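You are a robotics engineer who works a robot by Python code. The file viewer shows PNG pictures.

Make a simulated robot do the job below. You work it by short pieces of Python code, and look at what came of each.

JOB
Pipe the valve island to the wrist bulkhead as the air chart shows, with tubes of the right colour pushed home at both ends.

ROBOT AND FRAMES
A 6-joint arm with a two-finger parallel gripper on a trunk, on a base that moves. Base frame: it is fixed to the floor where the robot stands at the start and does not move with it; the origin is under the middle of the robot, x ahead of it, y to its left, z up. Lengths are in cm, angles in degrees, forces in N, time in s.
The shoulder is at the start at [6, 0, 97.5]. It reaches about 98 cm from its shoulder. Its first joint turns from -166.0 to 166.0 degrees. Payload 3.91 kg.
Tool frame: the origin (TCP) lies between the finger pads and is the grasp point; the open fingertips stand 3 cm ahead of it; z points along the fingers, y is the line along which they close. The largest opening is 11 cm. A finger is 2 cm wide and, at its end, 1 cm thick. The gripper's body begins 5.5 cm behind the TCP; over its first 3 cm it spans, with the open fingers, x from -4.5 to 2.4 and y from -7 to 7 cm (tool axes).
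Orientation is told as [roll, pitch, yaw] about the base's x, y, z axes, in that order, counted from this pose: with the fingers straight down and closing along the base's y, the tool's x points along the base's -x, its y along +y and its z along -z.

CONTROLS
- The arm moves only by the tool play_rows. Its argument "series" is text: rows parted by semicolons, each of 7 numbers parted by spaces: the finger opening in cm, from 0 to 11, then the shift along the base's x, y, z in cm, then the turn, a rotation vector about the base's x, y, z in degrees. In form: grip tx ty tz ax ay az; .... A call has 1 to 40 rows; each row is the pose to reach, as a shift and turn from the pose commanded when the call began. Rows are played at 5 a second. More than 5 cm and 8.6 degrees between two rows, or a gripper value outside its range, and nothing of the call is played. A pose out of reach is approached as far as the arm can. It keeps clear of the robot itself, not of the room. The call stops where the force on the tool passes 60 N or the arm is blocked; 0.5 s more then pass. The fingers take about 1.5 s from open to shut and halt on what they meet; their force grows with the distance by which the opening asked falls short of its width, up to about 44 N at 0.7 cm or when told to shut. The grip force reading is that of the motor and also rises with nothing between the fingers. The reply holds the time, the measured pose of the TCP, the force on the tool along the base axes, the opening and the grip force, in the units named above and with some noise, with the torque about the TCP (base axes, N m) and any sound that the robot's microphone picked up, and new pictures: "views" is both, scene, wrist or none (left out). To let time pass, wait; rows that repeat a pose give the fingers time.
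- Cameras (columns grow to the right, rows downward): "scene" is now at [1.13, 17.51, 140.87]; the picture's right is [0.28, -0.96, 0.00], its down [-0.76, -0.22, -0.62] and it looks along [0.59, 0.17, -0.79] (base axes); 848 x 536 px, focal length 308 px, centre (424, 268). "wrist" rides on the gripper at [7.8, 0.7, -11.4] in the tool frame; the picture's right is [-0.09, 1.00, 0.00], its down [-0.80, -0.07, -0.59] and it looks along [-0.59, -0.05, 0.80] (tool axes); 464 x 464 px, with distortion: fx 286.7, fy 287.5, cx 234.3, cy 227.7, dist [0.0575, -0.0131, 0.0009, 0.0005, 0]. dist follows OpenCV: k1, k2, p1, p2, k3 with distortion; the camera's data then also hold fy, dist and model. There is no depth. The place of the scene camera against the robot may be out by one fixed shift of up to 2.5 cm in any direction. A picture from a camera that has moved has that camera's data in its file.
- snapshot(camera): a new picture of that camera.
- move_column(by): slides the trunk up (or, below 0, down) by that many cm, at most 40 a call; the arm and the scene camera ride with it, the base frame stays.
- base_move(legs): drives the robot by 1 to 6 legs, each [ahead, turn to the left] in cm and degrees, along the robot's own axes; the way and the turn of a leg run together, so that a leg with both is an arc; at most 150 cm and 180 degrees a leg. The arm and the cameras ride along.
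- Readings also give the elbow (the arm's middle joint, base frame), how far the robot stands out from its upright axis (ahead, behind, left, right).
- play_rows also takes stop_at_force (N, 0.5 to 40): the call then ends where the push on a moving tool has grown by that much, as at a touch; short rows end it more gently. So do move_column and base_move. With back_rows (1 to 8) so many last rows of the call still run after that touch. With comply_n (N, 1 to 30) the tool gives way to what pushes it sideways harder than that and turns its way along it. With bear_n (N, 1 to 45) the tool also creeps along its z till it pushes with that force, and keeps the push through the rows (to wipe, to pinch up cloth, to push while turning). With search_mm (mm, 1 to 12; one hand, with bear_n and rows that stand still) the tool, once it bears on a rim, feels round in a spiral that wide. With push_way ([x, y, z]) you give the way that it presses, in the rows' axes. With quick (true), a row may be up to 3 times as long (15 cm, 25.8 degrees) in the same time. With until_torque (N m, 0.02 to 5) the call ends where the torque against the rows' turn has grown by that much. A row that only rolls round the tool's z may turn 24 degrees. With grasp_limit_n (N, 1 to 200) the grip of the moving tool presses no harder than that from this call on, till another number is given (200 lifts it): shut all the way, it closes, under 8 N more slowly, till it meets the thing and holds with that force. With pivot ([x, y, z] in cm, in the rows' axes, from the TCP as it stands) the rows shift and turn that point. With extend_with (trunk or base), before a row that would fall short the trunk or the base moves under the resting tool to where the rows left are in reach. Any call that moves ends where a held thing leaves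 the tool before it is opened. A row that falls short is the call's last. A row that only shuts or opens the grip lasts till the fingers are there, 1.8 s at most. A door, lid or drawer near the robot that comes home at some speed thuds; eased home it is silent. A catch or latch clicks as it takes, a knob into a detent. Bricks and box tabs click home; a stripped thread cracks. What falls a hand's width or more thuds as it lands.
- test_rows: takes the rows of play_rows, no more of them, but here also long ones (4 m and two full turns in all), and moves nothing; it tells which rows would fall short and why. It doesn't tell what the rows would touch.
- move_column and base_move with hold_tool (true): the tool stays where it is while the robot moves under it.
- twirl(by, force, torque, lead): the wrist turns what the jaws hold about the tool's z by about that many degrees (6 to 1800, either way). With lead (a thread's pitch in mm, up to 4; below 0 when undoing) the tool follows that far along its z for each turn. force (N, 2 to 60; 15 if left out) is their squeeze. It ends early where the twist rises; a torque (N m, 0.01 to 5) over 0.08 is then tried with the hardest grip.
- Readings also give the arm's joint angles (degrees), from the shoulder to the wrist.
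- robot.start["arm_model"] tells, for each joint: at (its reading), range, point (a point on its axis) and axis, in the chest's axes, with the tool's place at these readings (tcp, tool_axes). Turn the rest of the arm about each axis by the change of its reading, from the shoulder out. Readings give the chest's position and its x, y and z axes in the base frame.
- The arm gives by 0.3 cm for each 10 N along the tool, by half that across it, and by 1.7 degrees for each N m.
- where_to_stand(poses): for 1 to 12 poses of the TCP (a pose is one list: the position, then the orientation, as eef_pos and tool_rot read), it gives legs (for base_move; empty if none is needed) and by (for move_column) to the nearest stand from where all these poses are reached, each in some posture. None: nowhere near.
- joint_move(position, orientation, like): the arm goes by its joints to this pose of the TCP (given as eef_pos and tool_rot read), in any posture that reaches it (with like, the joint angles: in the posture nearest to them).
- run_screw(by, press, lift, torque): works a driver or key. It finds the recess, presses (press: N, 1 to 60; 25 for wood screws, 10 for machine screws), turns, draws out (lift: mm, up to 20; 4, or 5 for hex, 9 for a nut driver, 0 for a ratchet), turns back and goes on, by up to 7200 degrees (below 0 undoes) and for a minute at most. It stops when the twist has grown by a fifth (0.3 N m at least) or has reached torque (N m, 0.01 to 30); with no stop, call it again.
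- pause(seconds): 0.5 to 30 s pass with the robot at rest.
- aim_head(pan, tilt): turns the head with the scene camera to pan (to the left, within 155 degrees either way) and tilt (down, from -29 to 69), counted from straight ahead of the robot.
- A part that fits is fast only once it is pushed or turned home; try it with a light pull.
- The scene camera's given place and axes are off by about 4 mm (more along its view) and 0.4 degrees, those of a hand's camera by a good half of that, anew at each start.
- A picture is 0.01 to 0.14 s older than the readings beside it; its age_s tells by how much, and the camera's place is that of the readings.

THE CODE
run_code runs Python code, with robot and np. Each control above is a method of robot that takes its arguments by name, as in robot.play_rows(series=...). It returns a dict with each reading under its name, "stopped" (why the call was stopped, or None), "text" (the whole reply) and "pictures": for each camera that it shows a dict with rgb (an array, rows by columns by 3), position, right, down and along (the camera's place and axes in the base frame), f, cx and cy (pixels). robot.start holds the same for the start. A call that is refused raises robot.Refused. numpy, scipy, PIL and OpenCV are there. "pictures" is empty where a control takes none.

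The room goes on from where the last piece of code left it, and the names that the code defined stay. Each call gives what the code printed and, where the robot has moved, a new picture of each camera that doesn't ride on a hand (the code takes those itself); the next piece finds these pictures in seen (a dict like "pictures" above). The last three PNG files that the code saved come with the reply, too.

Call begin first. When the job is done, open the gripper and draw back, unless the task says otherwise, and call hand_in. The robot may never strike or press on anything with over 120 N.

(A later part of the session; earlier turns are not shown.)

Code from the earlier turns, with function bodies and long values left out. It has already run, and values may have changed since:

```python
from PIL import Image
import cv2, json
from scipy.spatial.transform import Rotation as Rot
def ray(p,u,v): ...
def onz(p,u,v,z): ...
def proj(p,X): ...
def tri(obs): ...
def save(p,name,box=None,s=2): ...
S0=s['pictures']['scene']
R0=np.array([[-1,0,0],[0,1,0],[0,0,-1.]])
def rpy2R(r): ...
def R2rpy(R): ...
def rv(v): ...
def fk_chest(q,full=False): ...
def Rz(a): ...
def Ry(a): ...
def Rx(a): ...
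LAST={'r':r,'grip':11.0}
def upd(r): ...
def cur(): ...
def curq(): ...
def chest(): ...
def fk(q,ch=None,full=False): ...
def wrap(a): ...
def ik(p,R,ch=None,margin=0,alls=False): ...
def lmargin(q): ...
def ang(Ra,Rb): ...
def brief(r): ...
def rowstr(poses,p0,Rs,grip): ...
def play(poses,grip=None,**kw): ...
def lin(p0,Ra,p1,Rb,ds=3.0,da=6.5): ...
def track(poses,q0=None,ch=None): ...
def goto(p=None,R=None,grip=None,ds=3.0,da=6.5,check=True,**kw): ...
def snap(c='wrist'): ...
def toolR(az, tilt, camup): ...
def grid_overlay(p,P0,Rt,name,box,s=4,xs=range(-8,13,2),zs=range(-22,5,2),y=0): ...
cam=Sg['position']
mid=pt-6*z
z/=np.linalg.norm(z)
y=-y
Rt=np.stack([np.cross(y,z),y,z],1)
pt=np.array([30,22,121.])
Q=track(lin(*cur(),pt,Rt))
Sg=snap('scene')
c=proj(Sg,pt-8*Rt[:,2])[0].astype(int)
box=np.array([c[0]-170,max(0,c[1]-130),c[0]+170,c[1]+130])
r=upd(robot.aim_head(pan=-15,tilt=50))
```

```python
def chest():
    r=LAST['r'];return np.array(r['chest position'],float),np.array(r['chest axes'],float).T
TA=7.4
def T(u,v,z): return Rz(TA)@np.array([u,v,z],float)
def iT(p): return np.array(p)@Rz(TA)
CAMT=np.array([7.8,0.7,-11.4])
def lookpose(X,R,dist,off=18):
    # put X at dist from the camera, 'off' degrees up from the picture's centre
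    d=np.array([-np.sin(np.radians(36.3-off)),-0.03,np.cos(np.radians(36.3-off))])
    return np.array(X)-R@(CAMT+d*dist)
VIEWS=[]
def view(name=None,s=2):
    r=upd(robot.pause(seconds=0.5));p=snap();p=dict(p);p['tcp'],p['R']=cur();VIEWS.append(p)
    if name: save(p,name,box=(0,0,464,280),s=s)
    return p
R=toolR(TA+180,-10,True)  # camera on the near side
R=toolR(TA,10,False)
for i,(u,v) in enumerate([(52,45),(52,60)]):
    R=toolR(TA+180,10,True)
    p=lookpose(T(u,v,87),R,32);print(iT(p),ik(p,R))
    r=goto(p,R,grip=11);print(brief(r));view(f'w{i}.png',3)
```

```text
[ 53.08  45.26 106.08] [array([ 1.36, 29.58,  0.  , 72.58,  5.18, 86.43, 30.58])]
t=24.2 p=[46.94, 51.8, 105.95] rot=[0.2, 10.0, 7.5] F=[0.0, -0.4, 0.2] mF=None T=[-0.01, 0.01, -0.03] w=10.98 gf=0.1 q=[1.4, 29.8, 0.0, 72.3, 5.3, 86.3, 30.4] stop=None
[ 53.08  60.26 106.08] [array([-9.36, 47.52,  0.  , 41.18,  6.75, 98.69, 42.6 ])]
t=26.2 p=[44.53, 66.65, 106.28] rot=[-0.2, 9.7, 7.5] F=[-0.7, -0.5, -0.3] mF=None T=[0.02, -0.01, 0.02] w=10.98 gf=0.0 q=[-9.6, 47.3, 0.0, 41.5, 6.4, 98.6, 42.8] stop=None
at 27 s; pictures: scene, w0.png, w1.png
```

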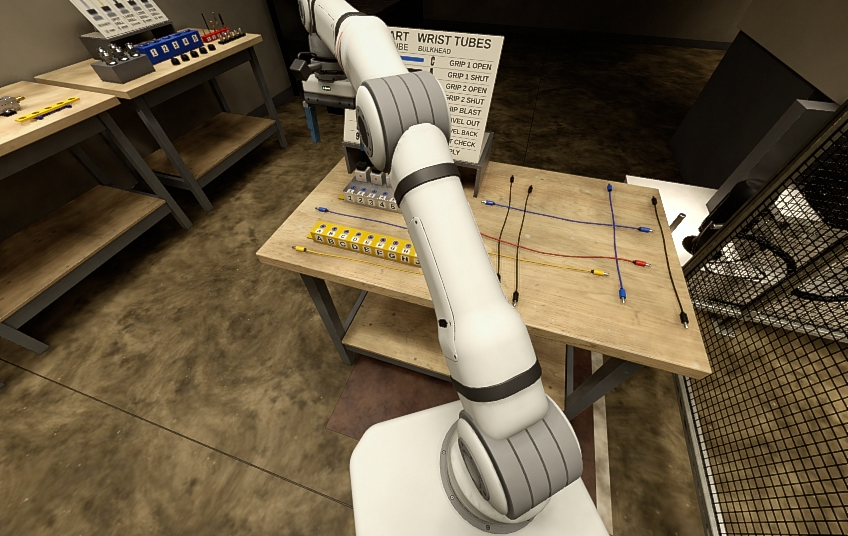

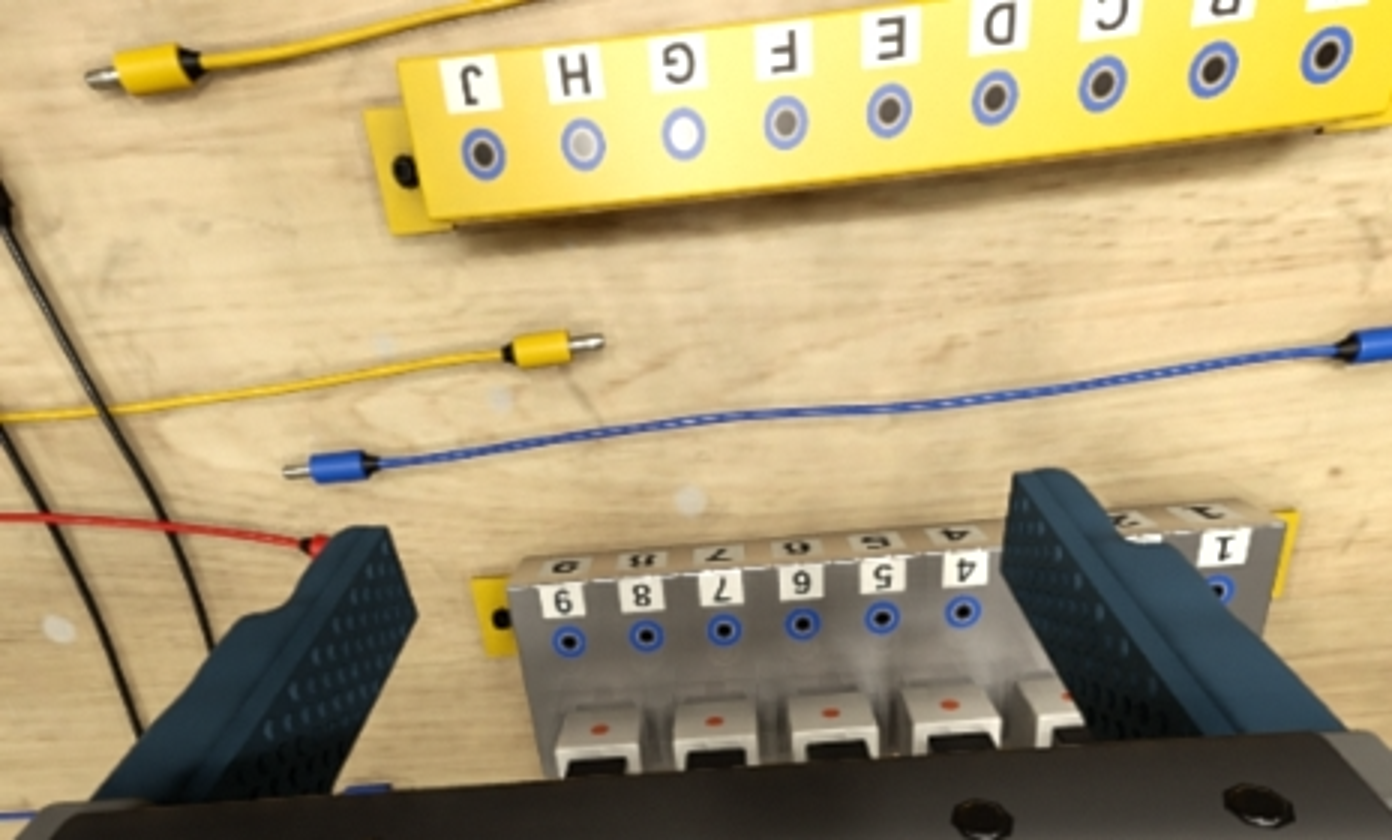

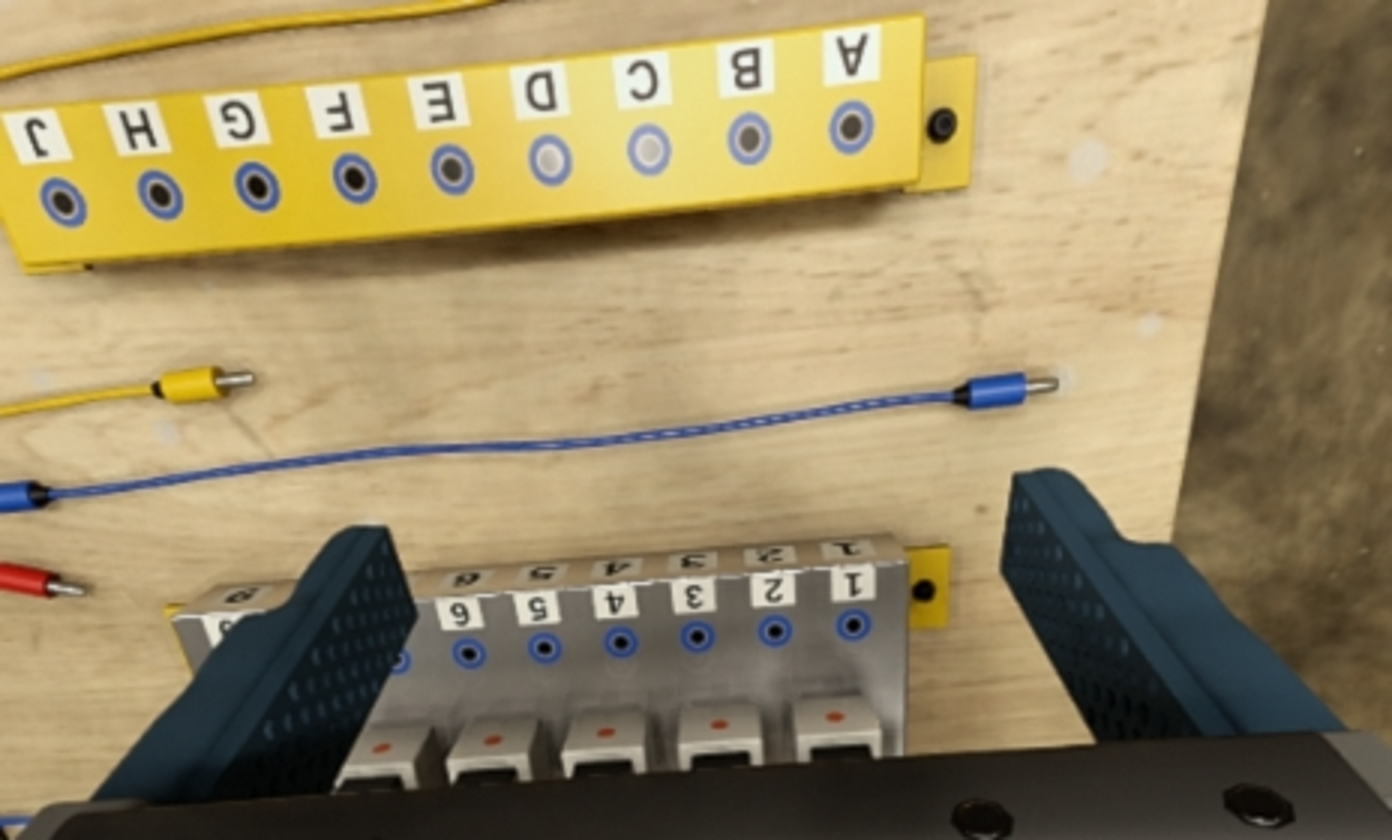

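```python
V0,V1=VIEWS[0],VIEWS[1]
def px(x,y,s=3): return ((x+.5)/s-.5,(y+.5)/s-.5)
for n,a,b in [('A',(1326,56),(852,127)),('J',(484,154),(63,202)),('E',(889,110),(452,169)),('1',(1218,591),(853,625)),('4',(963,611),(621,642)),('6',(803,624),(469,653)),('blueR',(338,467),(5,497)),('yel',(541,348),(190,384))]:
    X,e=tri([(V0,*px(*a)),(V1,*px(*b))]);print(n,iT(X),e)
```

```text
A [44.24 65.64 83.95] [array([-0.,  0.]), array([ 0., -0.])]
J [44.27 38.39 83.94] [array([0. , 0.2]), array([-0.1, -0.2])]
E [44.24 52.   83.97] [array([-0. ,  0.3]), array([-0. , -0.3])]
1 [62.06 65.57 84.3 ] [array([0. , 0.1]), array([-0. , -0.1])]
4 [62.24 55.45 83.92] [array([0. , 0.1]), array([ 0. , -0.1])]
6 [62.27 48.65 83.91] [array([-0. , -0.1]), array([0. , 0.1])]
blueR [54.66 29.09 80.87] [array([-0. , -0.1]), array([0.1, 0.1])]
yel [50.64 38.61 80.71] [array([0. , 0.1]), array([-0. , -0.1])]
at 27 s; pictures: none, as the robot has not moved
```

```python
NAMES=list('123456789')+list('ABCDEFGHJ')
PORT={n:T(62.25,65.62-3.4*i,83.95) for i,n in enumerate('123456789')}
PORT.update({n:T(44.25,65.62-3.4*i,83.95) for i,n in enumerate('ABCDEFGHJ')})
from scipy.optimize import least_squares
def b4(x,y): return (160+(x+.5)/4-.5,150+(y+.5)/4-.5)
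obs=[(PORT['1'],b4(476,206)),(PORT['9'],b4(867,246)),(PORT['A'],b4(342,402)),(PORT['J'],b4(790,456)),(T(54.66,29.09,80.75),b4(987,380))]
def shifted(p,d):
    q=dict(p);q['position']=np.array(p['position'])+d;return q
f=lambda d:np.concatenate([proj(shifted(S0,d),X)[0]-uv for X,uv in obs])
so=least_squares(f,np.zeros(3));print(so.x,so.fun);SH0=so.x
S0c=shifted(S0,SH0)
for n,uv in [('tableNL',(170,291)),('tableNR',(653,357)),('tableFR',(594,171)),('standR front foot',b4(1015,190)),('standL front foot',b4(465,135))]: print(n,iT(onz(S0c,*uv,80)))
def onu(p,uv,u):
    o,d=ray(p,*uv);o=iT(o);d=iT(d);return o+d*(u-o[0])/d[0]
uf=iT(onz(S0c,*b4(1015,190),80))[0]
print('shelf top R',onu(S0c,(414,165),uf),'L',onu(S0c,(261,152),uf))
for uu in (uf+2,uf+6,uf+10): print('chart top',onu(S0c,(419,25),uu),onu(S0c,(247,17),uu))
for n,a,b in [('valve dot4',(949,705),(606,732)),('valve top front',(955,738),(604,762))]:
    X,e=tri([(V0,*px(*a)),(V1,*px(*b))]);print(n,iT(X),e)
print('valve cap',onu(S0c,b4(870,130),68.5))
```

```text
[-0.26 -0.49 -2.2 ] [-0.02 -0.16 -0.06 -0.03  0.13  0.21 -0.1   0.19  0.04 -0.25]
tableNL [33.13 79.93 80.  ]
tableNR [ 33.15 -24.31  80.  ]
tableFR [ 95.51 -24.27  80.  ]
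standR front foot [74.1  30.69 80.  ]
standL front foot [74.21 73.59 80.  ]
shelf top R [74.1  30.22 90.8 ] L [74.1  73.69 90.63]
chart top [ 76.1   28.81 120.55] [ 76.1   64.48 120.56]
chart top [ 80.1   29.47 119.56] [ 80.1   67.09 119.57]
chart top [ 84.1   30.13 118.56] [ 84.1   69.71 118.58]
valve dot4 [65.67 54.54 85.84] [array([-0. , -0.1]), array([0. , 0.1])]
valve top front [66.47 54.51 87.13] [array([-0.1, -0.6]), array([0. , 0.5])]
valve cap [68.5  39.21 88.43]
at 27 s; pictures: none, as the robot has not moved
```

```python
BOX={'table':([33,-24.5,76],[95.6,80,80]),'bulk':([40.5,35.8,80],[46.6,68.3,84]),'isl':([59,35.8,80],[72,68.3,84]),
     'valves':([65.5,36,84],[71,68,89.2]),'stand':([74,30,80],[95,74,91]),'chart1':([75,29,91],[90,75,100]),'chart2':([78.5,29,100],[92,75,109]),'chart3':([82,29,109],[92,75,120])}
def toolpts(w):
    P=[]
    for sy in(-1,1):
        for x in(-1,1):
            P+= [(x,sy*w/2,3,0,'tip'),(x,sy*(w/2+1),3,0,'tip'),(x*1.1,sy*(w/2+1.5),0.4,0,'fing')]
    for y in(-7,-3.5,0,3.5,7):
        for x in(-2.6,2.6):
            for z in(-5.5,-11): P.append((x,y,z,0,'body'))
    for y in(-4,0,4):
        for z in (-6,-11): P.append((-4.6,y,z,0,'body'))
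    P+=[(8.7,.7,-12.5,2.1,'cam'),(8.7,.7,-14.5,.8,'cam'),(0,0,-13,4.2,'fl'),(0,0,-17,4.2,'fl'),(0,0,-20.5,6,'wr')]
    return P
def clearance(q,p=None,R=None,w=None,skip=(),ch=None):
    pp,RR,sh,el,wr=fk(q,ch,True)
    if p is None: p,R=pp,RR
    P=[a for a in toolpts(LAST['grip'] if w is None else w) if a[4] not in skip]
    X=np.array([a[:3] for a in P])@R.T+p;rad=[a[3] for a in P];nm=[a[4] for a in P]
    X=np.vstack([X]+[wr+(el-wr)*t for t in(.2,.4,.6,.8,1)]+[sh+(el-sh)*t for t in(0,.3,.6)]);rad=np.array(rad+[6]*4+[8]+[8]*3);nm+=['arm']*8
    X=iT(X);best=(1e9,)
    for k,(lo,hi) in BOX.items():
        dd=np.maximum(np.array(lo)-X,X-np.array(hi));d=np.linalg.norm(np.maximum(dd,0),axis=1)+np.minimum(dd.max(1),0)-rad
        i=d.argmin()
        if d[i]<best[0]: best=(round(float(d[i]),2),k,nm[i])
    return best
def solve_arm(X,wq,off,q0,ch=None):
    q=np.array(q0,float);q[4:]=wq
    def f(q):
        p,R=fk(q,ch);return p+R@off
    for it in range(30):
        e=X-f(q)
        if np.linalg.norm(e)<1e-3: return q
        J=np.stack([(f(q+np.eye(7)[i]*.01)-f(q))/.01 for i in(0,1,3)],1)
        d=np.linalg.solve(J.T@J+1e-5*np.eye(3),J.T@e);d*=min(1,10/np.abs(d).max());q[[0,1,3]]+=d
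    raise Exception('no reach %s'%iT(X))
def pickq(p,R,like=None,ch=None):
    so=ik(p,R,ch,margin=2)
    if not so: raise Exception('no ik %s'%ik(p,R,ch,alls=True))
    like=curq() if like is None else np.array(like,float)
    return min(so,key=lambda x:np.abs(x-like)[4:].sum())
def wplan(p1,R1,like=None,off=np.zeros(3),via=(),start=None,ds=3.0,da=6.5,wvia=None,ch=None):
    # point 'off' of the tool runs along the polyline, wrist joints are interpolated
    p0,Ra,qm=start or (*cur(),curq())
    q0=min([qm+wrap(x-qm) for x in ik(p0,Ra,ch,alls=True)],key=lambda x:np.abs(x-qm).sum())
    q1=pickq(p1,R1,q0 if like is None else like,ch)
    K=np.array([p0+Ra@off,*via,p1+R1@off]);L=np.r_[0,np.cumsum(np.linalg.norm(np.diff(K,axis=0),axis=1)+1e-6)];L/=L[-1]
    W=np.array([q0[4:],*(wvia or []),q1[4:]],float);LW=np.r_[0,np.cumsum(np.abs(np.diff(W,axis=0)).max(1)+1e-6)];LW/=LW[-1]
    N=160;q=q0.copy();poses=[];Q=[];lp,lR,lq=p0,Ra,q0;prev=None
    for k in range(1,N+1):
        t=k/N;X=np.array([np.interp(t,L,K[:,i]) for i in range(3)]);wq=[np.interp(t,LW,W[:,i]) for i in range(3)]
        q=solve_arm(X,wq,off,q,ch);p,R=fk(q,ch)
        if prev is not None and (np.linalg.norm(p-lp)>ds or ang(R,lR)>da or np.abs(q-lq).max()>9):
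            poses.append(prev[:2]);Q.append(prev[2]);lp,lR,lq=prev
        prev=(p,R,q.copy())
    poses.append(prev[:2]);Q.append(prev[2])
    Q=np.array(Q);cl=min(clearance(q,ch=ch) for q in Q);m=min(lmargin(q) for q in Q)
    return poses,Q,cl,m
def wgoto(p1,R1,like=None,grip=None,mincl=1.0,verbose=True,playkw={},**kw):
    poses,Q,cl,m=wplan(np.array(p1,float),R1,like,**kw)
    if verbose: print('plan',len(poses),'rows, end q',Q[-1].round(0),'clear',cl,'margin',round(m,1))
    if cl[0]<mincl or m<1: raise Exception(f'plan refused {cl} {m}')
    r=play(poses,grip,**playkw)
    if np.abs(curq()-Q[-1]).max()>8: print('POSTURE DIFFERS',curq(),Q[-1])
    return r
c,C=chest()
for dz in (-20,-10,0,10,20):
    print('trunk',dz)
    for n in '19AJ':
        R=toolR(TA,45,True);p=PORT[n]+[0,0,2]-R@[.58,0,2.58]
        so=ik(p,R,(c+[0,0,dz],C));print(' ',n,[x.round(0) for x in so],clearance(so[0],w=1.5,ch=(c+[0,0,dz],C),skip=('tip','fing')) if so else None)
```

```text
trunk -20
  1 [array([ -19.,   39.,    0.,   63.,  -43.,   55., -110.]), array([-19.,  39.,   0.,  63., 137., -55.,  70.])] (7.17, 'isl', 'body')
  9 [array([   1.,   13.,    0.,  105.,  -47.,   30., -114.]), array([  1.,  13.,   0., 105., 133., -30.,  66.])] (7.17, 'isl', 'body')
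  A [array([-34.,  25.,   0.,  87., -50.,  59., -90.]), array([-34.,  25.,   0.,  87., 130., -59.,  90.])] (6.86, 'bulk', 'body')
  J [array([-15.,  -7.,   0., 127., -55.,  40., -94.]), array([-15.,  -7.,   0., 127., 125., -40.,  86.])] (6.86, 'bulk', 'body')
trunk -10
  1 [array([-19.,  43.,   0.,  72., -51.,  46., -98.]), array([-19.,  43.,   0.,  72., 129., -46.,  82.])] (7.17, 'isl', 'body')
  9 [array([  1.,  20.,   0., 113., -72.,  23., -86.]), array([  1.,  20.,   0., 113., 108., -23.,  94.])] (7.17, 'isl', 'body')
  A [array([-34.,  31.,   0.,  94., -57.,  51., -77.]), array([-34.,  31.,   0.,  94., 123., -51., 103.])] (6.86, 'bulk', 'body')
  J [array([-15.,   3.,   0., 136., -78.,  32., -66.]), array([-15.,   3.,   0., 136., 102., -32., 114.])] (6.86, 'bulk', 'body')
trunk 0
  1 [array([-19.,  50.,   0.,  76., -60.,  40., -85.]), array([-19.,  50.,   0.,  76., 120., -40.,  95.])] (7.17, 'isl', 'body')
  9 [array([   1.,   30.,    0.,  116., -106.,   22.,  -50.]), array([  1.,  30.,   0., 116.,  74., -22., 130.])] (7.17, 'isl', 'body')
  A [array([-34.,  39.,   0.,  98., -67.,  45., -63.]), array([-34.,  39.,   0.,  98., 113., -45., 117.])] (6.86, 'bulk', 'body')
  J [array([ -15.,   17.,    0.,  141., -108.,   33.,  -31.]), array([-15.,  17.,   0., 141.,  72., -33., 149.])] (6.86, 'bulk', 'body')
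trunk 10
  1 [array([-19.,  59.,   0.,  76., -70.,  36., -72.]), array([-19.,  59.,   0.,  76., 110., -36., 108.])] (7.17, 'isl', 'body')
  9 [array([   1.,   42.,    0.,  116., -129.,   28.,  -24.]), array([  1.,  42.,   0., 116.,  51., -28., 156.])] (7.17, 'isl', 'body')
  A [array([-34.,  49.,   0.,  98., -77.,  42., -49.]), array([-34.,  49.,   0.,  98., 103., -42., 131.])] (6.86, 'bulk', 'body')
  J [array([ -15.,   34.,    0.,  140., -128.,   42.,   -6.])] (6.86, 'bulk', 'body')
trunk 20
  1 [array([-19.,  69.,   0.,  71., -78.,  35., -62.]), array([-19.,  69.,   0.,  71., 102., -35., 118.])] (7.17, 'isl', 'body')
  9 [array([   1.,   55.,    0.,  112., -140.,   35.,  -12.]), array([  1.,  55.,   0., 112.,  40., -35., 168.])] (7.17, 'isl', 'body')
  A [array([-34.,  61.,   0.,  94., -85.,  41., -37.]), array([-34.,  61.,   0.,  94.,  95., -41., 143.])] (6.86, 'bulk', 'body')
  J [array([ -15.,   52.,    0.,  135., -137.,   50.,    7.])] (6.86, 'bulk', 'body')
at 27 s; pictures: none, as the robot has not moved
```

```python
for i,(az,tilt,u,v,d,like) in enumerate([(-90,12,53,50,29,None),(-90,15,62,52,23,None),(-45,25,54,50,26,None),(0,40,60,52,24,None),(0,45,44,55,21,None),(0,20,52,50,28,None)]):
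    R=toolR(TA+az,tilt,True);p=lookpose(T(u,v,84),R,d)
    r=wgoto(p,R,like=[0,0,0,0,-40,60,-80],mincl=2.5);print(iT(p),brief(r));view(f'w{i%3}.png',3)
```

```text
plan 15 rows, end q [ -9.  37.   0.  70.  -9.  81. -46.] clear (9.87, 'valves', 'tip') margin 17.8
[ 52.83  52.08 100.05] t=30.1 p=[45.79, 58.46, 99.84] rot=[0.0, 12.3, 97.2] F=[1.1, 0.0, 0.6] mF=None T=[-0.01, -0.02, -0.03] w=10.98 gf=0.0 q=[-9.0, 37.0, 0.0, 70.0, -9.3, 81.3, -46.1] stop=None
plan 4 rows, end q [ -7.  58.   0.  40. -12.  92. -50.] clear (1.58, 'valves', 'tip') margin 23.4
Traceback (most recent call last):
  File "code14", line 4, in <module>
    r=wgoto(p,R,like=[0,0,0,0,-40,60,-80],mincl=2.5);print(iT(p),brief(r));view(f'w{i%3}.png',3)
  File "code13", line 63, in wgoto
    if cl[0]<mincl or m<1: raise Exception(f'plan refused {cl} {m}')
                           ^^^^^^^^^^^^^^^^^^^^^^^^^^^^^^^^^^^^^^^^^
Exception: plan refused (1.58, 'valves', 'tip') 23.39512432276021
at 31 s; pictures: scene, w0.png
```

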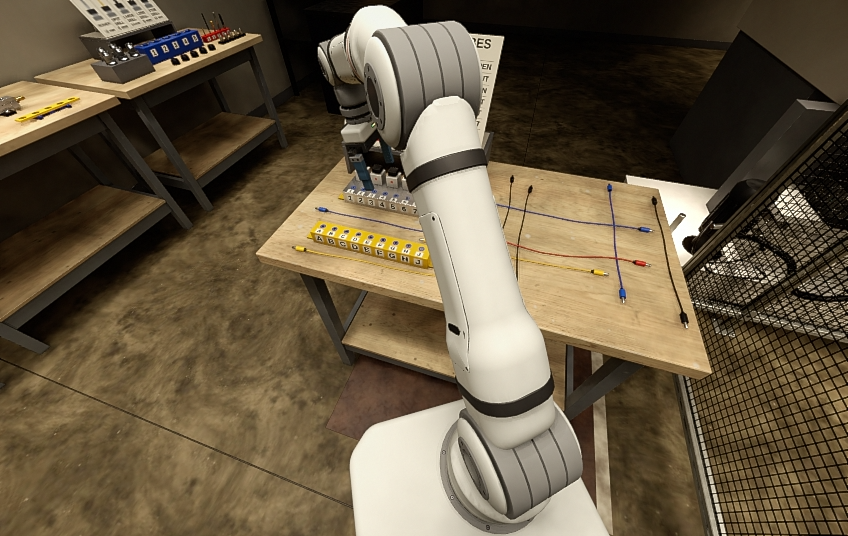

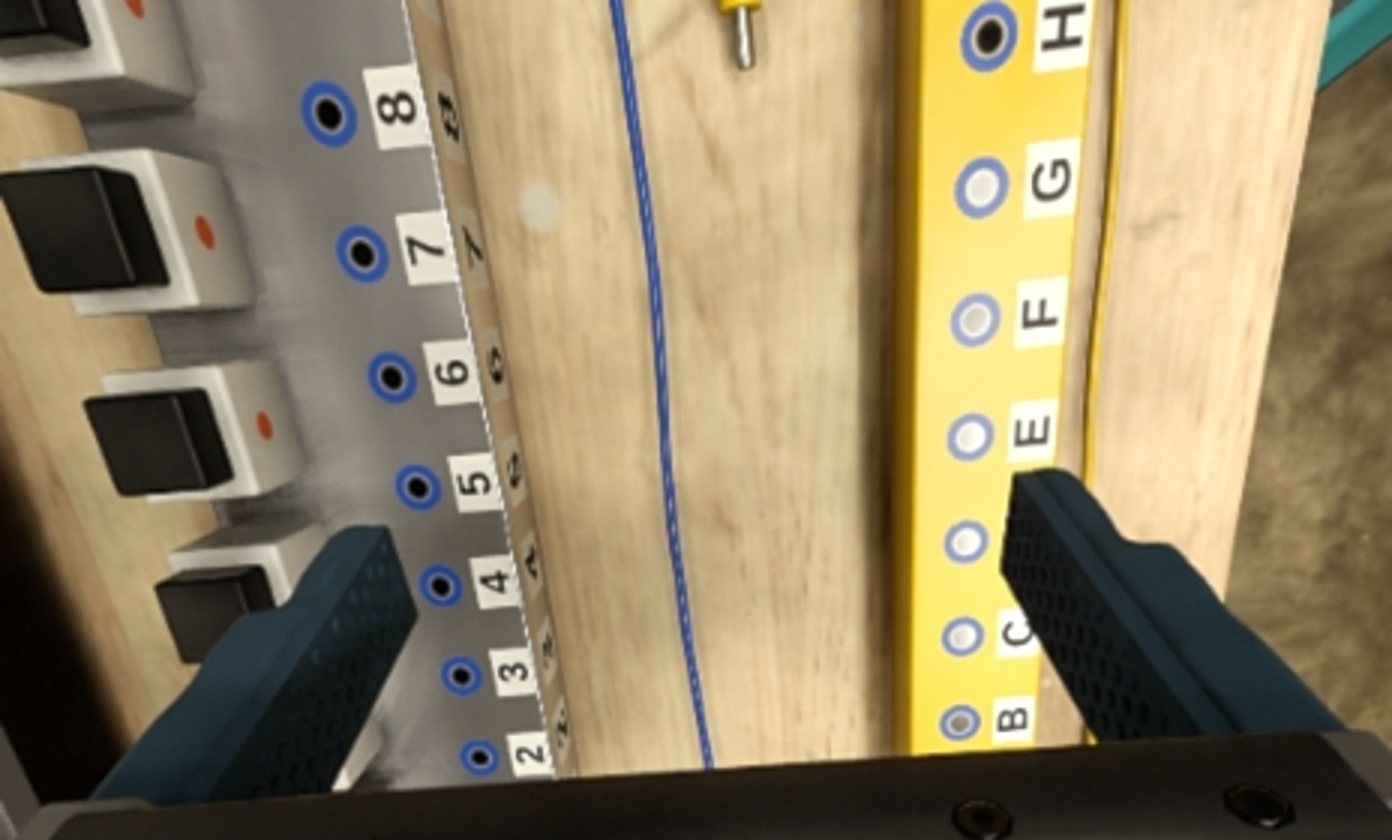

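```python
for i,(az,tilt,u,v,d,like) in enumerate([(-45,25,54,50,27,None),(0,40,60,52,24,None),(0,45,44,55,22,None),(0,20,52,50,29,None)]):
    R=toolR(TA+az,tilt,True);p=lookpose(T(u,v,84),R,d)
    r=wgoto(p,R,like=[0,0,0,0,-40,60,-80],mincl=2.5);print(iT(p),brief(r));view(f'w{i%3}.png',3)
```

```text
plan 8 rows, end q [-17.  33.   0.  83. -27.  68. -74.] clear (9.72, 'valves', 'tip') margin 35.3
[50.1  53.74 97.19] t=32.6 p=[42.8, 59.68, 97.35] rot=[-0.3, 25.2, 142.3] F=[-0.1, 0.1, 1.2] mF=None T=[0.03, -0.01, 0.0] w=10.98 gf=0.0 q=[-17.2, 33.0, 0.0, 83.6, -27.3, 67.9, -73.7] stop=None
plan 8 rows, end q [-16.  27.   0. 107. -62.  33. -81.] clear (7.76, 'isl', 'tip') margin 40.1
[52.48 51.98 92.55] t=35.1 p=[45.12, 58.4, 92.51] rot=[0.5, 39.8, -172.1] F=[0.6, -0.4, -0.1] mF=None T=[0.04, 0.02, 0.0] w=10.98 gf=0.1 q=[-15.7, 27.3, 0.0, 106.9, -61.9, 32.9, -81.9] stop=None
plan 6 rows, end q [-35.  24.   0. 121. -74.  43. -52.] clear (3.56, 'bulk', 'tip') margin 26.4
[36.66 55.04 90.08] t=37.3 p=[29.29, 59.18, 90.04] rot=[-0.3, 45.0, -172.5] F=[0.1, 0.1, 0.0] mF=None T=[0.03, 0.0, 0.01] w=10.98 gf=0.0 q=[-34.9, 23.9, 0.0, 121.1, -74.5, 42.6, -51.1] stop=None
plan 8 rows, end q [ -13.   19.    0.  102.  -19.   47. -123.] clear (4.28, 'bulk', 'tip') margin 28.4
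[47.71 49.83 99.61] t=39.9 p=[40.98, 55.68, 99.67] rot=[0.1, 20.3, -172.5] F=[-0.5, -0.3, -1.1] mF=None T=[0.0, 0.03, -0.01] w=10.98 gf=0.1 q=[-12.7, 18.7, 0.0, 101.4, -19.7, 47.2, -122.8] stop=None
at 40 s; pictures: scene, w1.png, w2.png, w0.png
```

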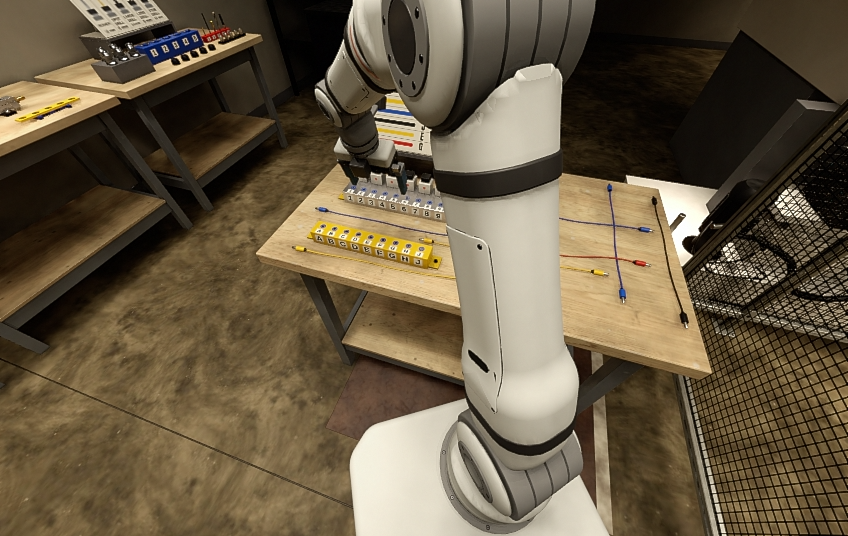

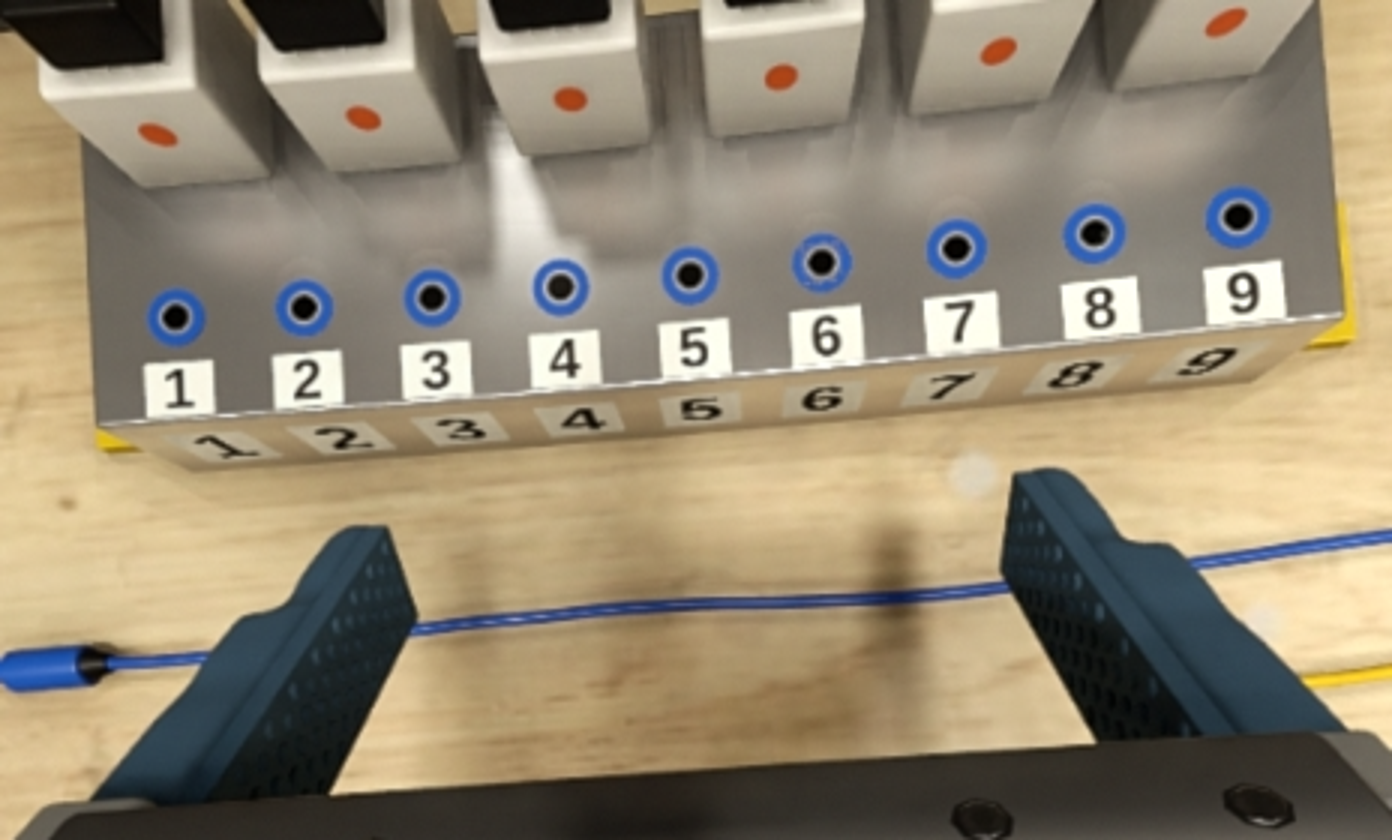

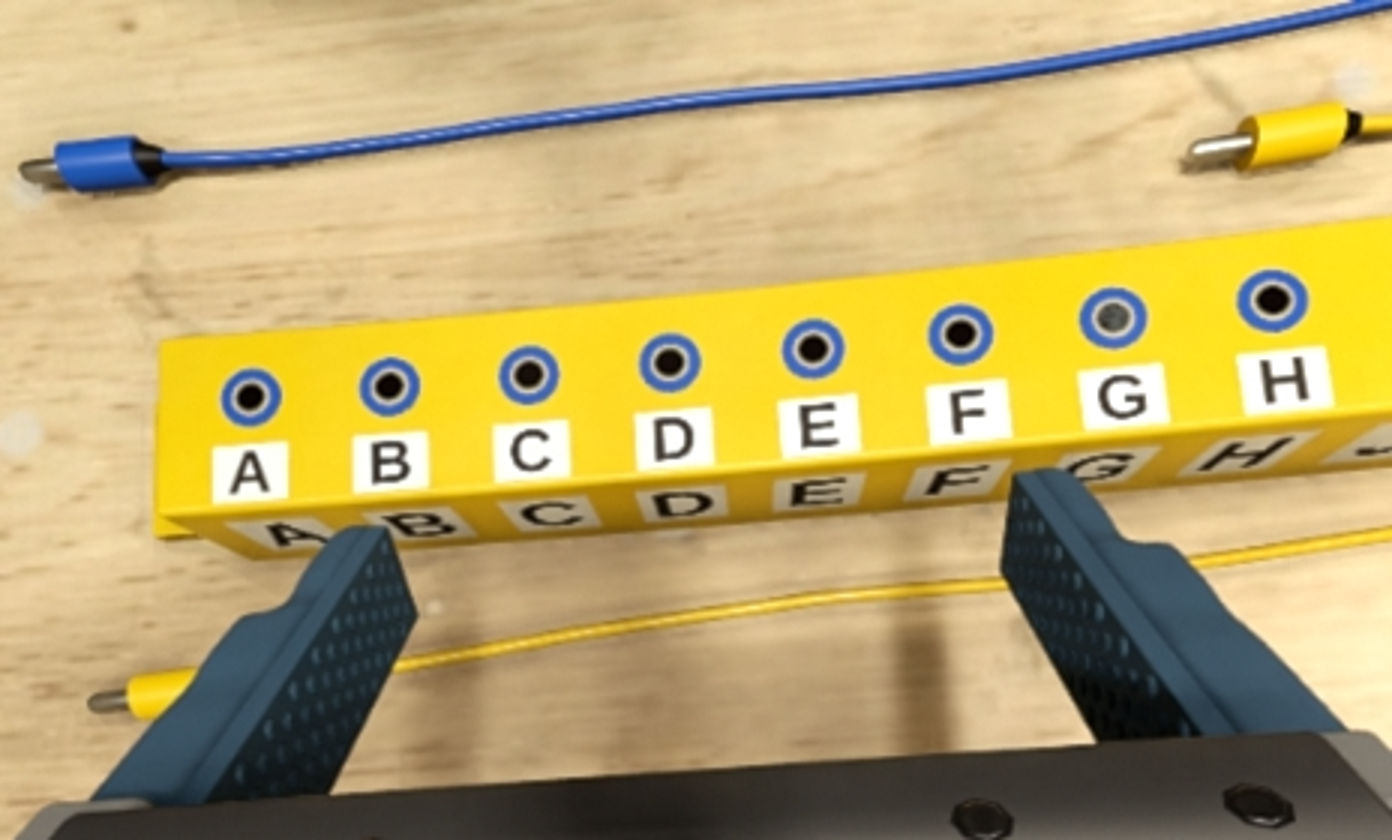

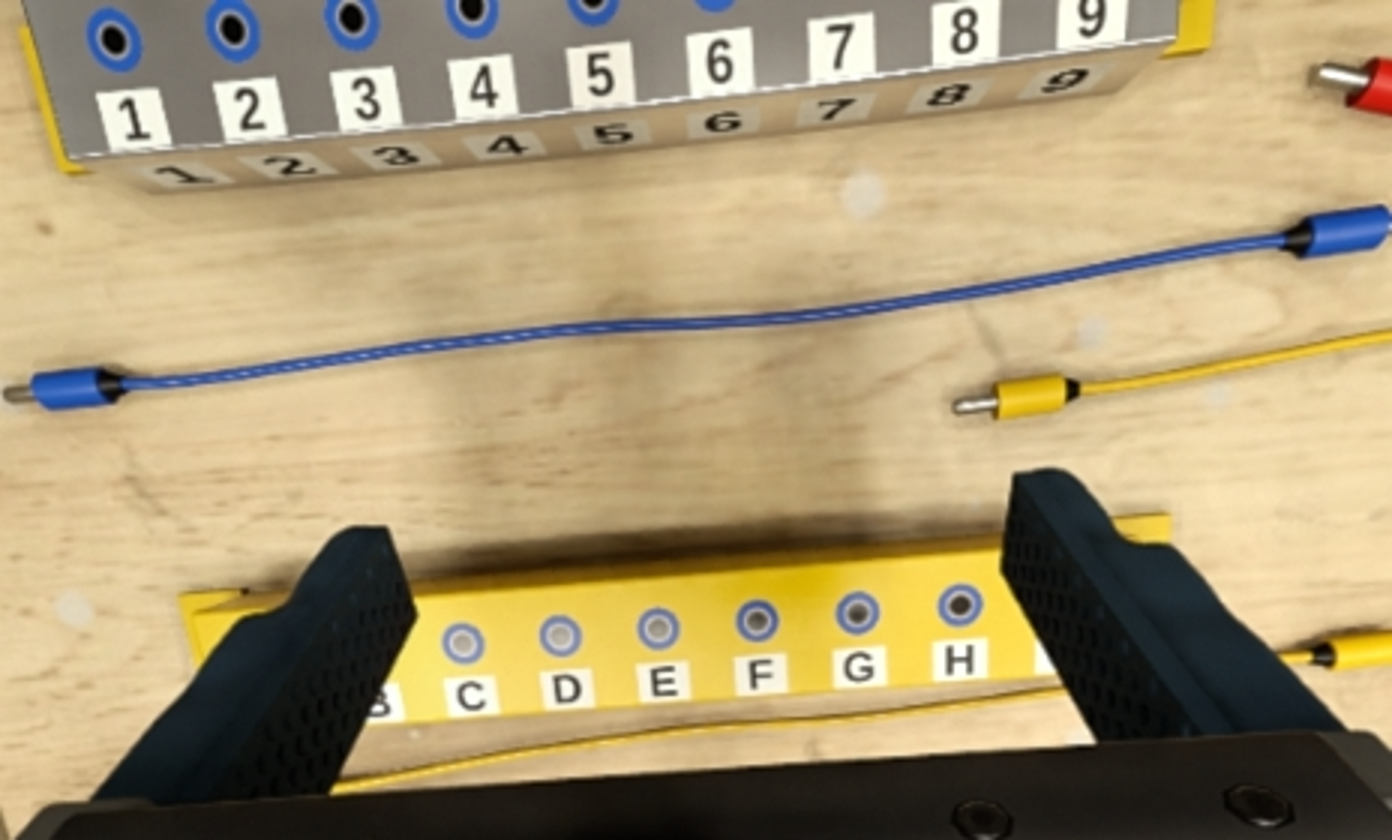

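```python
from scipy import ndimage as ndi
def rectify(p,X,half=1.5,res=0.025,A=None):
    A=Rz(TA) if A is None else A
    g=np.arange(-half,half+1e-6,res);n=len(g)
    # picture up = +u, picture right = -v
    P=X+(-g[:,None,None])*A[:,0]+(-g[None,:,None])*A[:,1]
    uv=proj(p,P.reshape(-1,3)).reshape(n,n,2).astype(np.float32)
    im=cv2.remap(np.ascontiguousarray(p['rgb']),uv[...,0],uv[...,1],cv2.INTER_CUBIC,borderValue=(0,0,0))
    return im,P,uv
def ringfit(p,X):
    c=proj(p,X)[0]
    if not(12<c[0]<452 and 12<c[1]<265) or (X-p['position'])@p['along']<3: return None
    im,P,uv=rectify(p,X,1.7);im=im.astype(np.float32)
    b=np.clip((im[...,2]-im[...,0])/(im.sum(2)+30)*3,0,None)
    g=np.arange(-1,1.001,.025);rr=np.hypot(*np.meshgrid(g,g));t=ndi.gaussian_filter(((rr>.45)&(rr<.73)).astype(np.float32),2)
    m=cv2.matchTemplate(b,t,cv2.TM_CCOEFF_NORMED);i,j=np.unravel_index(m.argmax(),m.shape)
    if i in(0,m.shape[0]-1) or j in(0,m.shape[1]-1): return None
    di=.5*(m[i-1,j]-m[i+1,j])/(m[i-1,j]-2*m[i,j]+m[i+1,j]);dj=.5*(m[i,j-1]-m[i,j+1])/(m[i,j-1]-2*m[i,j]+m[i,j+1])
    Y=P[i+40,j+40]+di*(P[1,0]-P[0,0])+dj*(P[0,1]-P[0,0])
    return Y,float(m[i,j]),proj(p,Y)[0]
OBS=[]
for k,p in enumerate(VIEWS):
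    out=[]
    for n in NAMES:
        f=ringfit(p,PORT[n])
        if f and f[1]>0.85: OBS.append((k,n,f[2]));out.append((n,round(f[1],2),iT(f[0]-PORT[n])[:2].round(2).tolist()))
    print(k,out)
def corr(p,x):
    C=np.stack([p['right'],p['down'],p['along']],1);q=dict(p);q['position']=p['position']+C@x[:3];C=C@rv(x[3:6]);q['right'],q['down'],q['along']=C.T;return q
def ports(x):
    D={}
    for r,ns in enumerate(('123456789','ABCDEFGHJ')):
        u,v,z,a,pi=x[5*r:5*r+5]
        for i,n in enumerate(ns): D[n]=T(u+(i-4)*pi*np.sin(np.radians(a)),v-(i-4)*pi,z)
    return D
def res(x):
    D=ports(x[6:]);V=[corr(p,x) for p in VIEWS]
    return np.concatenate([proj(V[k],D[n])[0]-uv for k,n,uv in OBS]+[x[:3]/.25*.3,x[3:6]/.25*.3])
so=least_squares(res,np.r_[np.zeros(6),62.25,52,84,0,3.4,44.25,52,84,0,3.4],loss='soft_l1',f_scale=.5)
print(so.x.round(3).tolist(),so.fun.std());e=so.fun[:-6].reshape(-1,2)
for k in range(len(VIEWS)): m=[i for i,o in enumerate(OBS) if o[0]==k];print(k,e[m].mean(0),e[m].std(0))
print(np.sqrt(np.diag(np.linalg.inv(so.jac.T@so.jac)))*so.fun.std())
```

```text
0 [('4', 0.93, [-0.01, -0.0]), ('5', 0.93, [-0.01, 0.0]), ('6', 0.92, [0.01, -0.01]), ('7', 0.93, [0.01, -0.0]), ('8', 0.92, [0.02, -0.02]), ('9', 0.91, [0.02, -0.02]), ('A', 0.88, [-0.05, 0.01]), ('B', 0.87, [-0.04, 0.0]), ('C', 0.88, [-0.03, -0.0]), ('D', 0.87, [-0.03, -0.01]), ('E', 0.88, [-0.02, -0.02]), ('F', 0.87, [-0.01, -0.03]), ('G', 0.87, [-0.01, -0.03]), ('H', 0.86, [-0.0, -0.05]), ('J', 0.85, [0.0, -0.06])]
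1 [('1', 0.92, [-0.03, 0.01]), ('2', 0.92, [-0.03, 0.0]), ('3', 0.92, [-0.01, 0.01]), ('4', 0.91, [-0.02, 0.01]), ('5', 0.92, [0.0, 0.02]), ('6', 0.91, [-0.0, 0.03]), ('A', 0.86, [-0.02, -0.02]), ('B', 0.86, [-0.0, -0.02]), ('C', 0.85, [0.0, -0.03]), ('G', 0.86, [0.04, -0.04])]
2 [('2', 0.95, [0.47, -0.31]), ('3', 0.96, [0.48, -0.32]), ('4', 0.97, [0.49, -0.32]), ('5', 0.98, [0.5, -0.32]), ('6', 0.98, [0.51, -0.33]), ('7', 0.99, [0.53, -0.35]), ('8', 0.98, [0.54, -0.36]), ('G', 0.88, [0.45, -0.38]), ('H', 0.89, [0.45, -0.4])]
3 [('1', 0.97, [0.53, -0.13]), ('2', 0.98, [0.55, -0.14]), ('3', 0.98, [0.55, -0.14]), ('4', 0.98, [0.56, -0.14]), ('5', 0.99, [0.58, -0.15]), ('6', 0.99, [0.59, -0.17]), ('7', 0.97, [0.6, -0.18]), ('F', 0.88, [0.53, -0.21]), ('H', 0.89, [0.53, -0.23]), ('J', 0.88, [0.54, -0.26])]
4 []
5 []
6 [('1', 0.98, [0.58, 0.16]), ('2', 0.97, [0.59, 0.15])]
[0.14, 0.049, 0.595, -0.114, -0.171, 0.117, 62.652, 52.003, 83.44, 0.148, 3.407, 44.64, 52.028, 83.495, -0.053, 3.403] 0.3102468221248987
0 [-0.07  0.04] [0.08 0.1 ]
1 [-0.04  0.09] [0.08 0.11]
2 [ 0.66 -0.15] [0.14 0.1 ]
3 [-0.39  0.12] [0.16 0.2 ]
code16:42: RuntimeWarning: Mean of empty slice.
  for k in range(len(VIEWS)): m=[i for i,o in enumerate(OBS) if o[0]==k];print(k,e[m].mean(0),e[m].std(0))
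numpy/_core/_methods.py:136: RuntimeWarning: invalid value encountered in divide
  ret = um.true_divide(
numpy/_core/_methods.py:222: RuntimeWarning: Degrees of freedom <= 0 for slice
  ret = _var(a, axis=axis, dtype=dtype, out=out, ddof=ddof,
numpy/_core/_methods.py:180: RuntimeWarning: invalid value encountered in divide
  arrmean = um.true_divide(arrmean, div, out=arrmean,
numpy/_core/_methods.py:211: RuntimeWarning: invalid value encountered in divide
  ret = um.true_divide(
4 [nan nan] [nan nan]
5 [nan nan] [nan nan]
6 [ 0.61 -0.65] [0.01 0.1 ]
[0.06 0.07 0.09 0.12 0.09 0.07 0.02 0.01 0.09 0.08 0.01 0.02 0.02 0.09 0.06 0.  ]
at 40 s; pictures: none, as the robot has not moved
```

```python
XC=so.x.copy()
def collect(XC):
    OBS=[];D=ports(XC[6:16])
    for k,p in enumerate(VIEWS):
        out=[];pc=corr(p,XC)
        for n in NAMES:
            f=ringfit(pc,D[n])
            if f and f[1]>0.8: OBS.append((k,n,f[2]));out.append(iT(f[0]-D[n])[:2])
        print(k,len(out),np.mean(out,0) if out else None)
    return OBS
OBS=collect(XC)
so=least_squares(res,XC,loss='soft_l1',f_scale=.5)
print(so.x.round(3).tolist(),so.fun.std());e=so.fun[:-6].reshape(-1,2)
for k in range(len(VIEWS)): m=[i for i,o in enumerate(OBS) if o[0]==k];print(k,len(m),e[m].mean(0),e[m].std(0))
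# per-view pose from the rings alone (known grid)
XC=so.x.copy();D=ports(XC[6:16])
for k,p in enumerate(VIEWS):
    ob=[o for o in OBS if o[0]==k]
    f=lambda x:np.concatenate([proj(corr(p,x),D[n])[0]-uv for _,n,uv in ob]+[(x[3:]-XC[3:6])*.3])
    s2=least_squares(f,XC[:6]);C=np.stack([p['right'],p['down'],p['along']],1)
    print(k,s2.x.round(2),s2.fun.std().round(2),'cam in tool',(p['R'].T@(p['position']-p['tcp'])).round(2))
```

```text
0 15 [-0.    0.01]
1 15 [-0.01  0.01]
2 13 [0.06 0.  ]
3 11 [-0.02 -0.04]
4 9 [0.29 0.13]
5 8 [0.36 0.13]
6 6 [-0.08  0.07]
[0.307, 0.442, -0.003, 0.154, -0.36, -0.014, 62.586, 52.049, 84.069, 0.114, 3.418, 44.549, 52.053, 84.176, -0.066, 3.407] 0.4826530412819696
0 15 [-0.22 -0.01] [0.2  0.13]
1 15 [-0.03  0.02] [0.16 0.1 ]
2 13 [0.95 0.46] [0.19 0.25]
3 11 [-0.8  -0.45] [0.28 0.21]
4 9 [0.21 0.27] [0.27 0.33]
5 8 [0.23 0.01] [0.38 0.28]
6 6 [-0.26 -0.59] [0.27 0.23]
0 [ 0.13  0.38 -0.06  0.03 -0.16  0.09] 0.06 cam in tool [  7.74   0.78 -11.27]
1 [ 0.28  0.35 -0.07 -0.01 -0.31 -0.01] 0.1 cam in tool [  7.69   0.66 -11.29]
2 [ 0.14  0.38 -0.02 -0.04  0.06  0.2 ] 0.12 cam in tool [  7.85   0.74 -11.34]
3 [ 0.05  0.35 -0.08  0.   -0.03  0.08] 0.1 cam in tool [  7.52   0.83 -11.18]
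4 [ 0.2   0.46  0.02  0.17 -0.07 -0.05] 0.03 cam in tool [  7.72   0.7  -11.23]
5 [ 0.15  0.43  0.07  0.19 -0.02  0.24] 0.03 cam in tool [  7.77   0.73 -11.28]
6 [-0.04  0.26 -0.12 -0.09  0.21  0.07] 0.08 cam in tool [  7.62   0.77 -11.27]
at 40 s; pictures: none, as the robot has not moved
```

```python
def camC(p): return np.stack([p['right'],p['down'],p['along']],1)
Cm=Rot.from_matrix([p['R'].T@camC(p) for p in VIEWS]).mean().as_matrix();tm=np.mean([p['R'].T@(p['position']-p['tcp']) for p in VIEWS],0)
print(tm,Cm)
for p in VIEWS: print(Rot.from_matrix(p['R'].T@camC(p)@Cm.T).as_rotvec(degrees=True),p['R'].T@(p['position']-p['tcp'])-tm,'world',p['position']-p['R']@tm-p['tcp'],p['age_s'])
def fromtool(p):
    q=dict(p);q['position']=p['tcp']+p['R']@tm;q['right'],q['down'],q['along']=(p['R']@Cm).T;return q
def res2(x):
    D=ports(x[6:]);V=[corr(fromtool(p),x) for p in VIEWS]
    return np.concatenate([proj(V[k],D[n])[0]-uv for k,n,uv in OBS]+[x[:3]/.25*.3,x[3:6]/.25*.3])
so2=least_squares(res2,XC,loss='soft_l1',f_scale=.5)
print(so2.x.round(3).tolist(),so2.fun.std());e=so2.fun[:-6].reshape(-1,2)
for k in range(len(VIEWS)): m=[i for i,o in enumerate(OBS) if o[0]==k];print(k,len(m),e[m].mean(0),e[m].std(0))
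```

```text
[  7.7    0.75 -11.27] [[-0.09 -0.8  -0.59]
 [ 1.   -0.07 -0.05]
 [ 0.   -0.59  0.8 ]]
[ 0.05 -0.14 -0.03] [ 0.04  0.04 -0.01] world [-0.04  0.03  0.01] 0.103
[-0.17  0.07  0.07] [-0.01 -0.09 -0.02] world [ 0.03 -0.09  0.02] 0.111
[ 0.19  0.08 -0.04] [ 0.15 -0.   -0.07] world [ 0.02 -0.13  0.1 ] 0.126
[ 0.03  0.1  -0.04] [-0.19  0.08  0.09] world [-0.15  0.02 -0.16] 0.118
[-0.05 -0.03  0.01] [ 0.02 -0.04  0.04] world [ 0.04  0.05 -0.02] 0.111
[-0.03 -0.03  0.03] [ 0.07 -0.01 -0.01] world [0.04 0.02 0.06] 0.12
[-0.03 -0.06  0.01] [-0.08  0.03 -0.01] world [-0.08 -0.04 -0.02] 0.13
[0.14, 0.237, -0.155, -0.283, -0.182, 0.322, 62.559, 52.05, 84.281, -0.38, 3.399, 44.567, 52.107, 84.203, -0.207, 3.413] 0.3923671158397852
0 15 [0.16 0.12] [0.25 0.17]
1 15 [-0.03 -0.03] [0.25 0.23]
2 13 [-0.18 -0.45] [0.22 0.43]
3 11 [0.02 0.83] [0.48 0.43]
4 9 [ 0.11 -0.11] [0.22 0.18]
5 8 [-0.02 -0.16] [0.28 0.12]
6 6 [0.06 0.1 ] [0.22 0.07]
at 40 s; pictures: none, as the robot has not moved
```

```python
def avgcam(p,a=0.5):
    t=fromtool(p);q=dict(p);q['position']=p['position']*(1-a)+a*t['position']
    w=Rot.from_matrix(camC(t)@camC(p).T).as_rotvec(degrees=True);q['right'],q['down'],q['along']=(rv(a*w)@Rot.from_matrix(camC(p)).as_matrix()).T;return q
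for a in(0.3,0.5,0.7):
    def res3(x):
        D=ports(x[6:]);V=[corr(avgcam(p,a),x) for p in VIEWS]
        return np.concatenate([proj(V[k],D[n])[0]-uv for k,n,uv in OBS]+[x[:3]/.25*.3,x[3:6]/.25*.3,(x[[9,14]])*20,(x[[10,15]]-3.4)*300,[(x[8]-x[13])*20]])
    so3=least_squares(res3,XC);print(a,so3.x.round(3).tolist(),so3.fun.std())
    if a==0.5: X5=so3.x.copy()
XC=X5;PORT=ports(XC[6:])
def cal(p): return corr(avgcam(p,.5),XC)
print('cam in tool',tm+Cm@XC[:3])
def showrect(p,X,name=None,half=4,res=0.01,A=None,marks=()):
    im,P,uv=rectify(p,X,half,res,A);im=im.copy();n=im.shape[0]
    for k in np.arange(-int(half),int(half)+1):
        c=int(round((k+half)/res))
        for k2 in np.arange(-int(half),int(half)+1):
            cv2.drawMarker(im,(c,int(round((k2+half)/res))),(0,160,0) if (k or k2) else (255,0,255),cv2.MARKER_CROSS,9,1)
    if name: Image.fromarray(im).save(name)
    return im
ims=[showrect(cal(VIEWS[k]),T(u,v,80.85),half=3.5) for k,u,v in[(0,51,38.7),(5,51,38.7),(1,52,70.5),(0,55,29)]]
Image.fromarray(np.vstack([np.hstack(ims[:2]),np.hstack(ims[2:])])).save('r.png')
```

```text
0.3 [0.286, 0.35, -0.015, -0.005, -0.337, 0.03, 62.552, 52.041, 84.182, 0.005, 3.4, 44.562, 52.059, 84.188, -0.016, 3.401] 0.32349238468232
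0.5 [0.254, 0.306, -0.055, -0.102, -0.293, 0.056, 62.559, 52.047, 84.207, -0.007, 3.4, 44.565, 52.066, 84.207, -0.012, 3.401] 0.2637515781920658
0.7 [0.223, 0.262, -0.097, -0.203, -0.25, 0.081, 62.566, 52.053, 84.233, -0.018, 3.4, 44.568, 52.072, 84.229, -0.009, 3.401] 0.2869407520316881
cam in tool [  7.47   0.98 -11.49]
at 40 s; pictures: r.png
```

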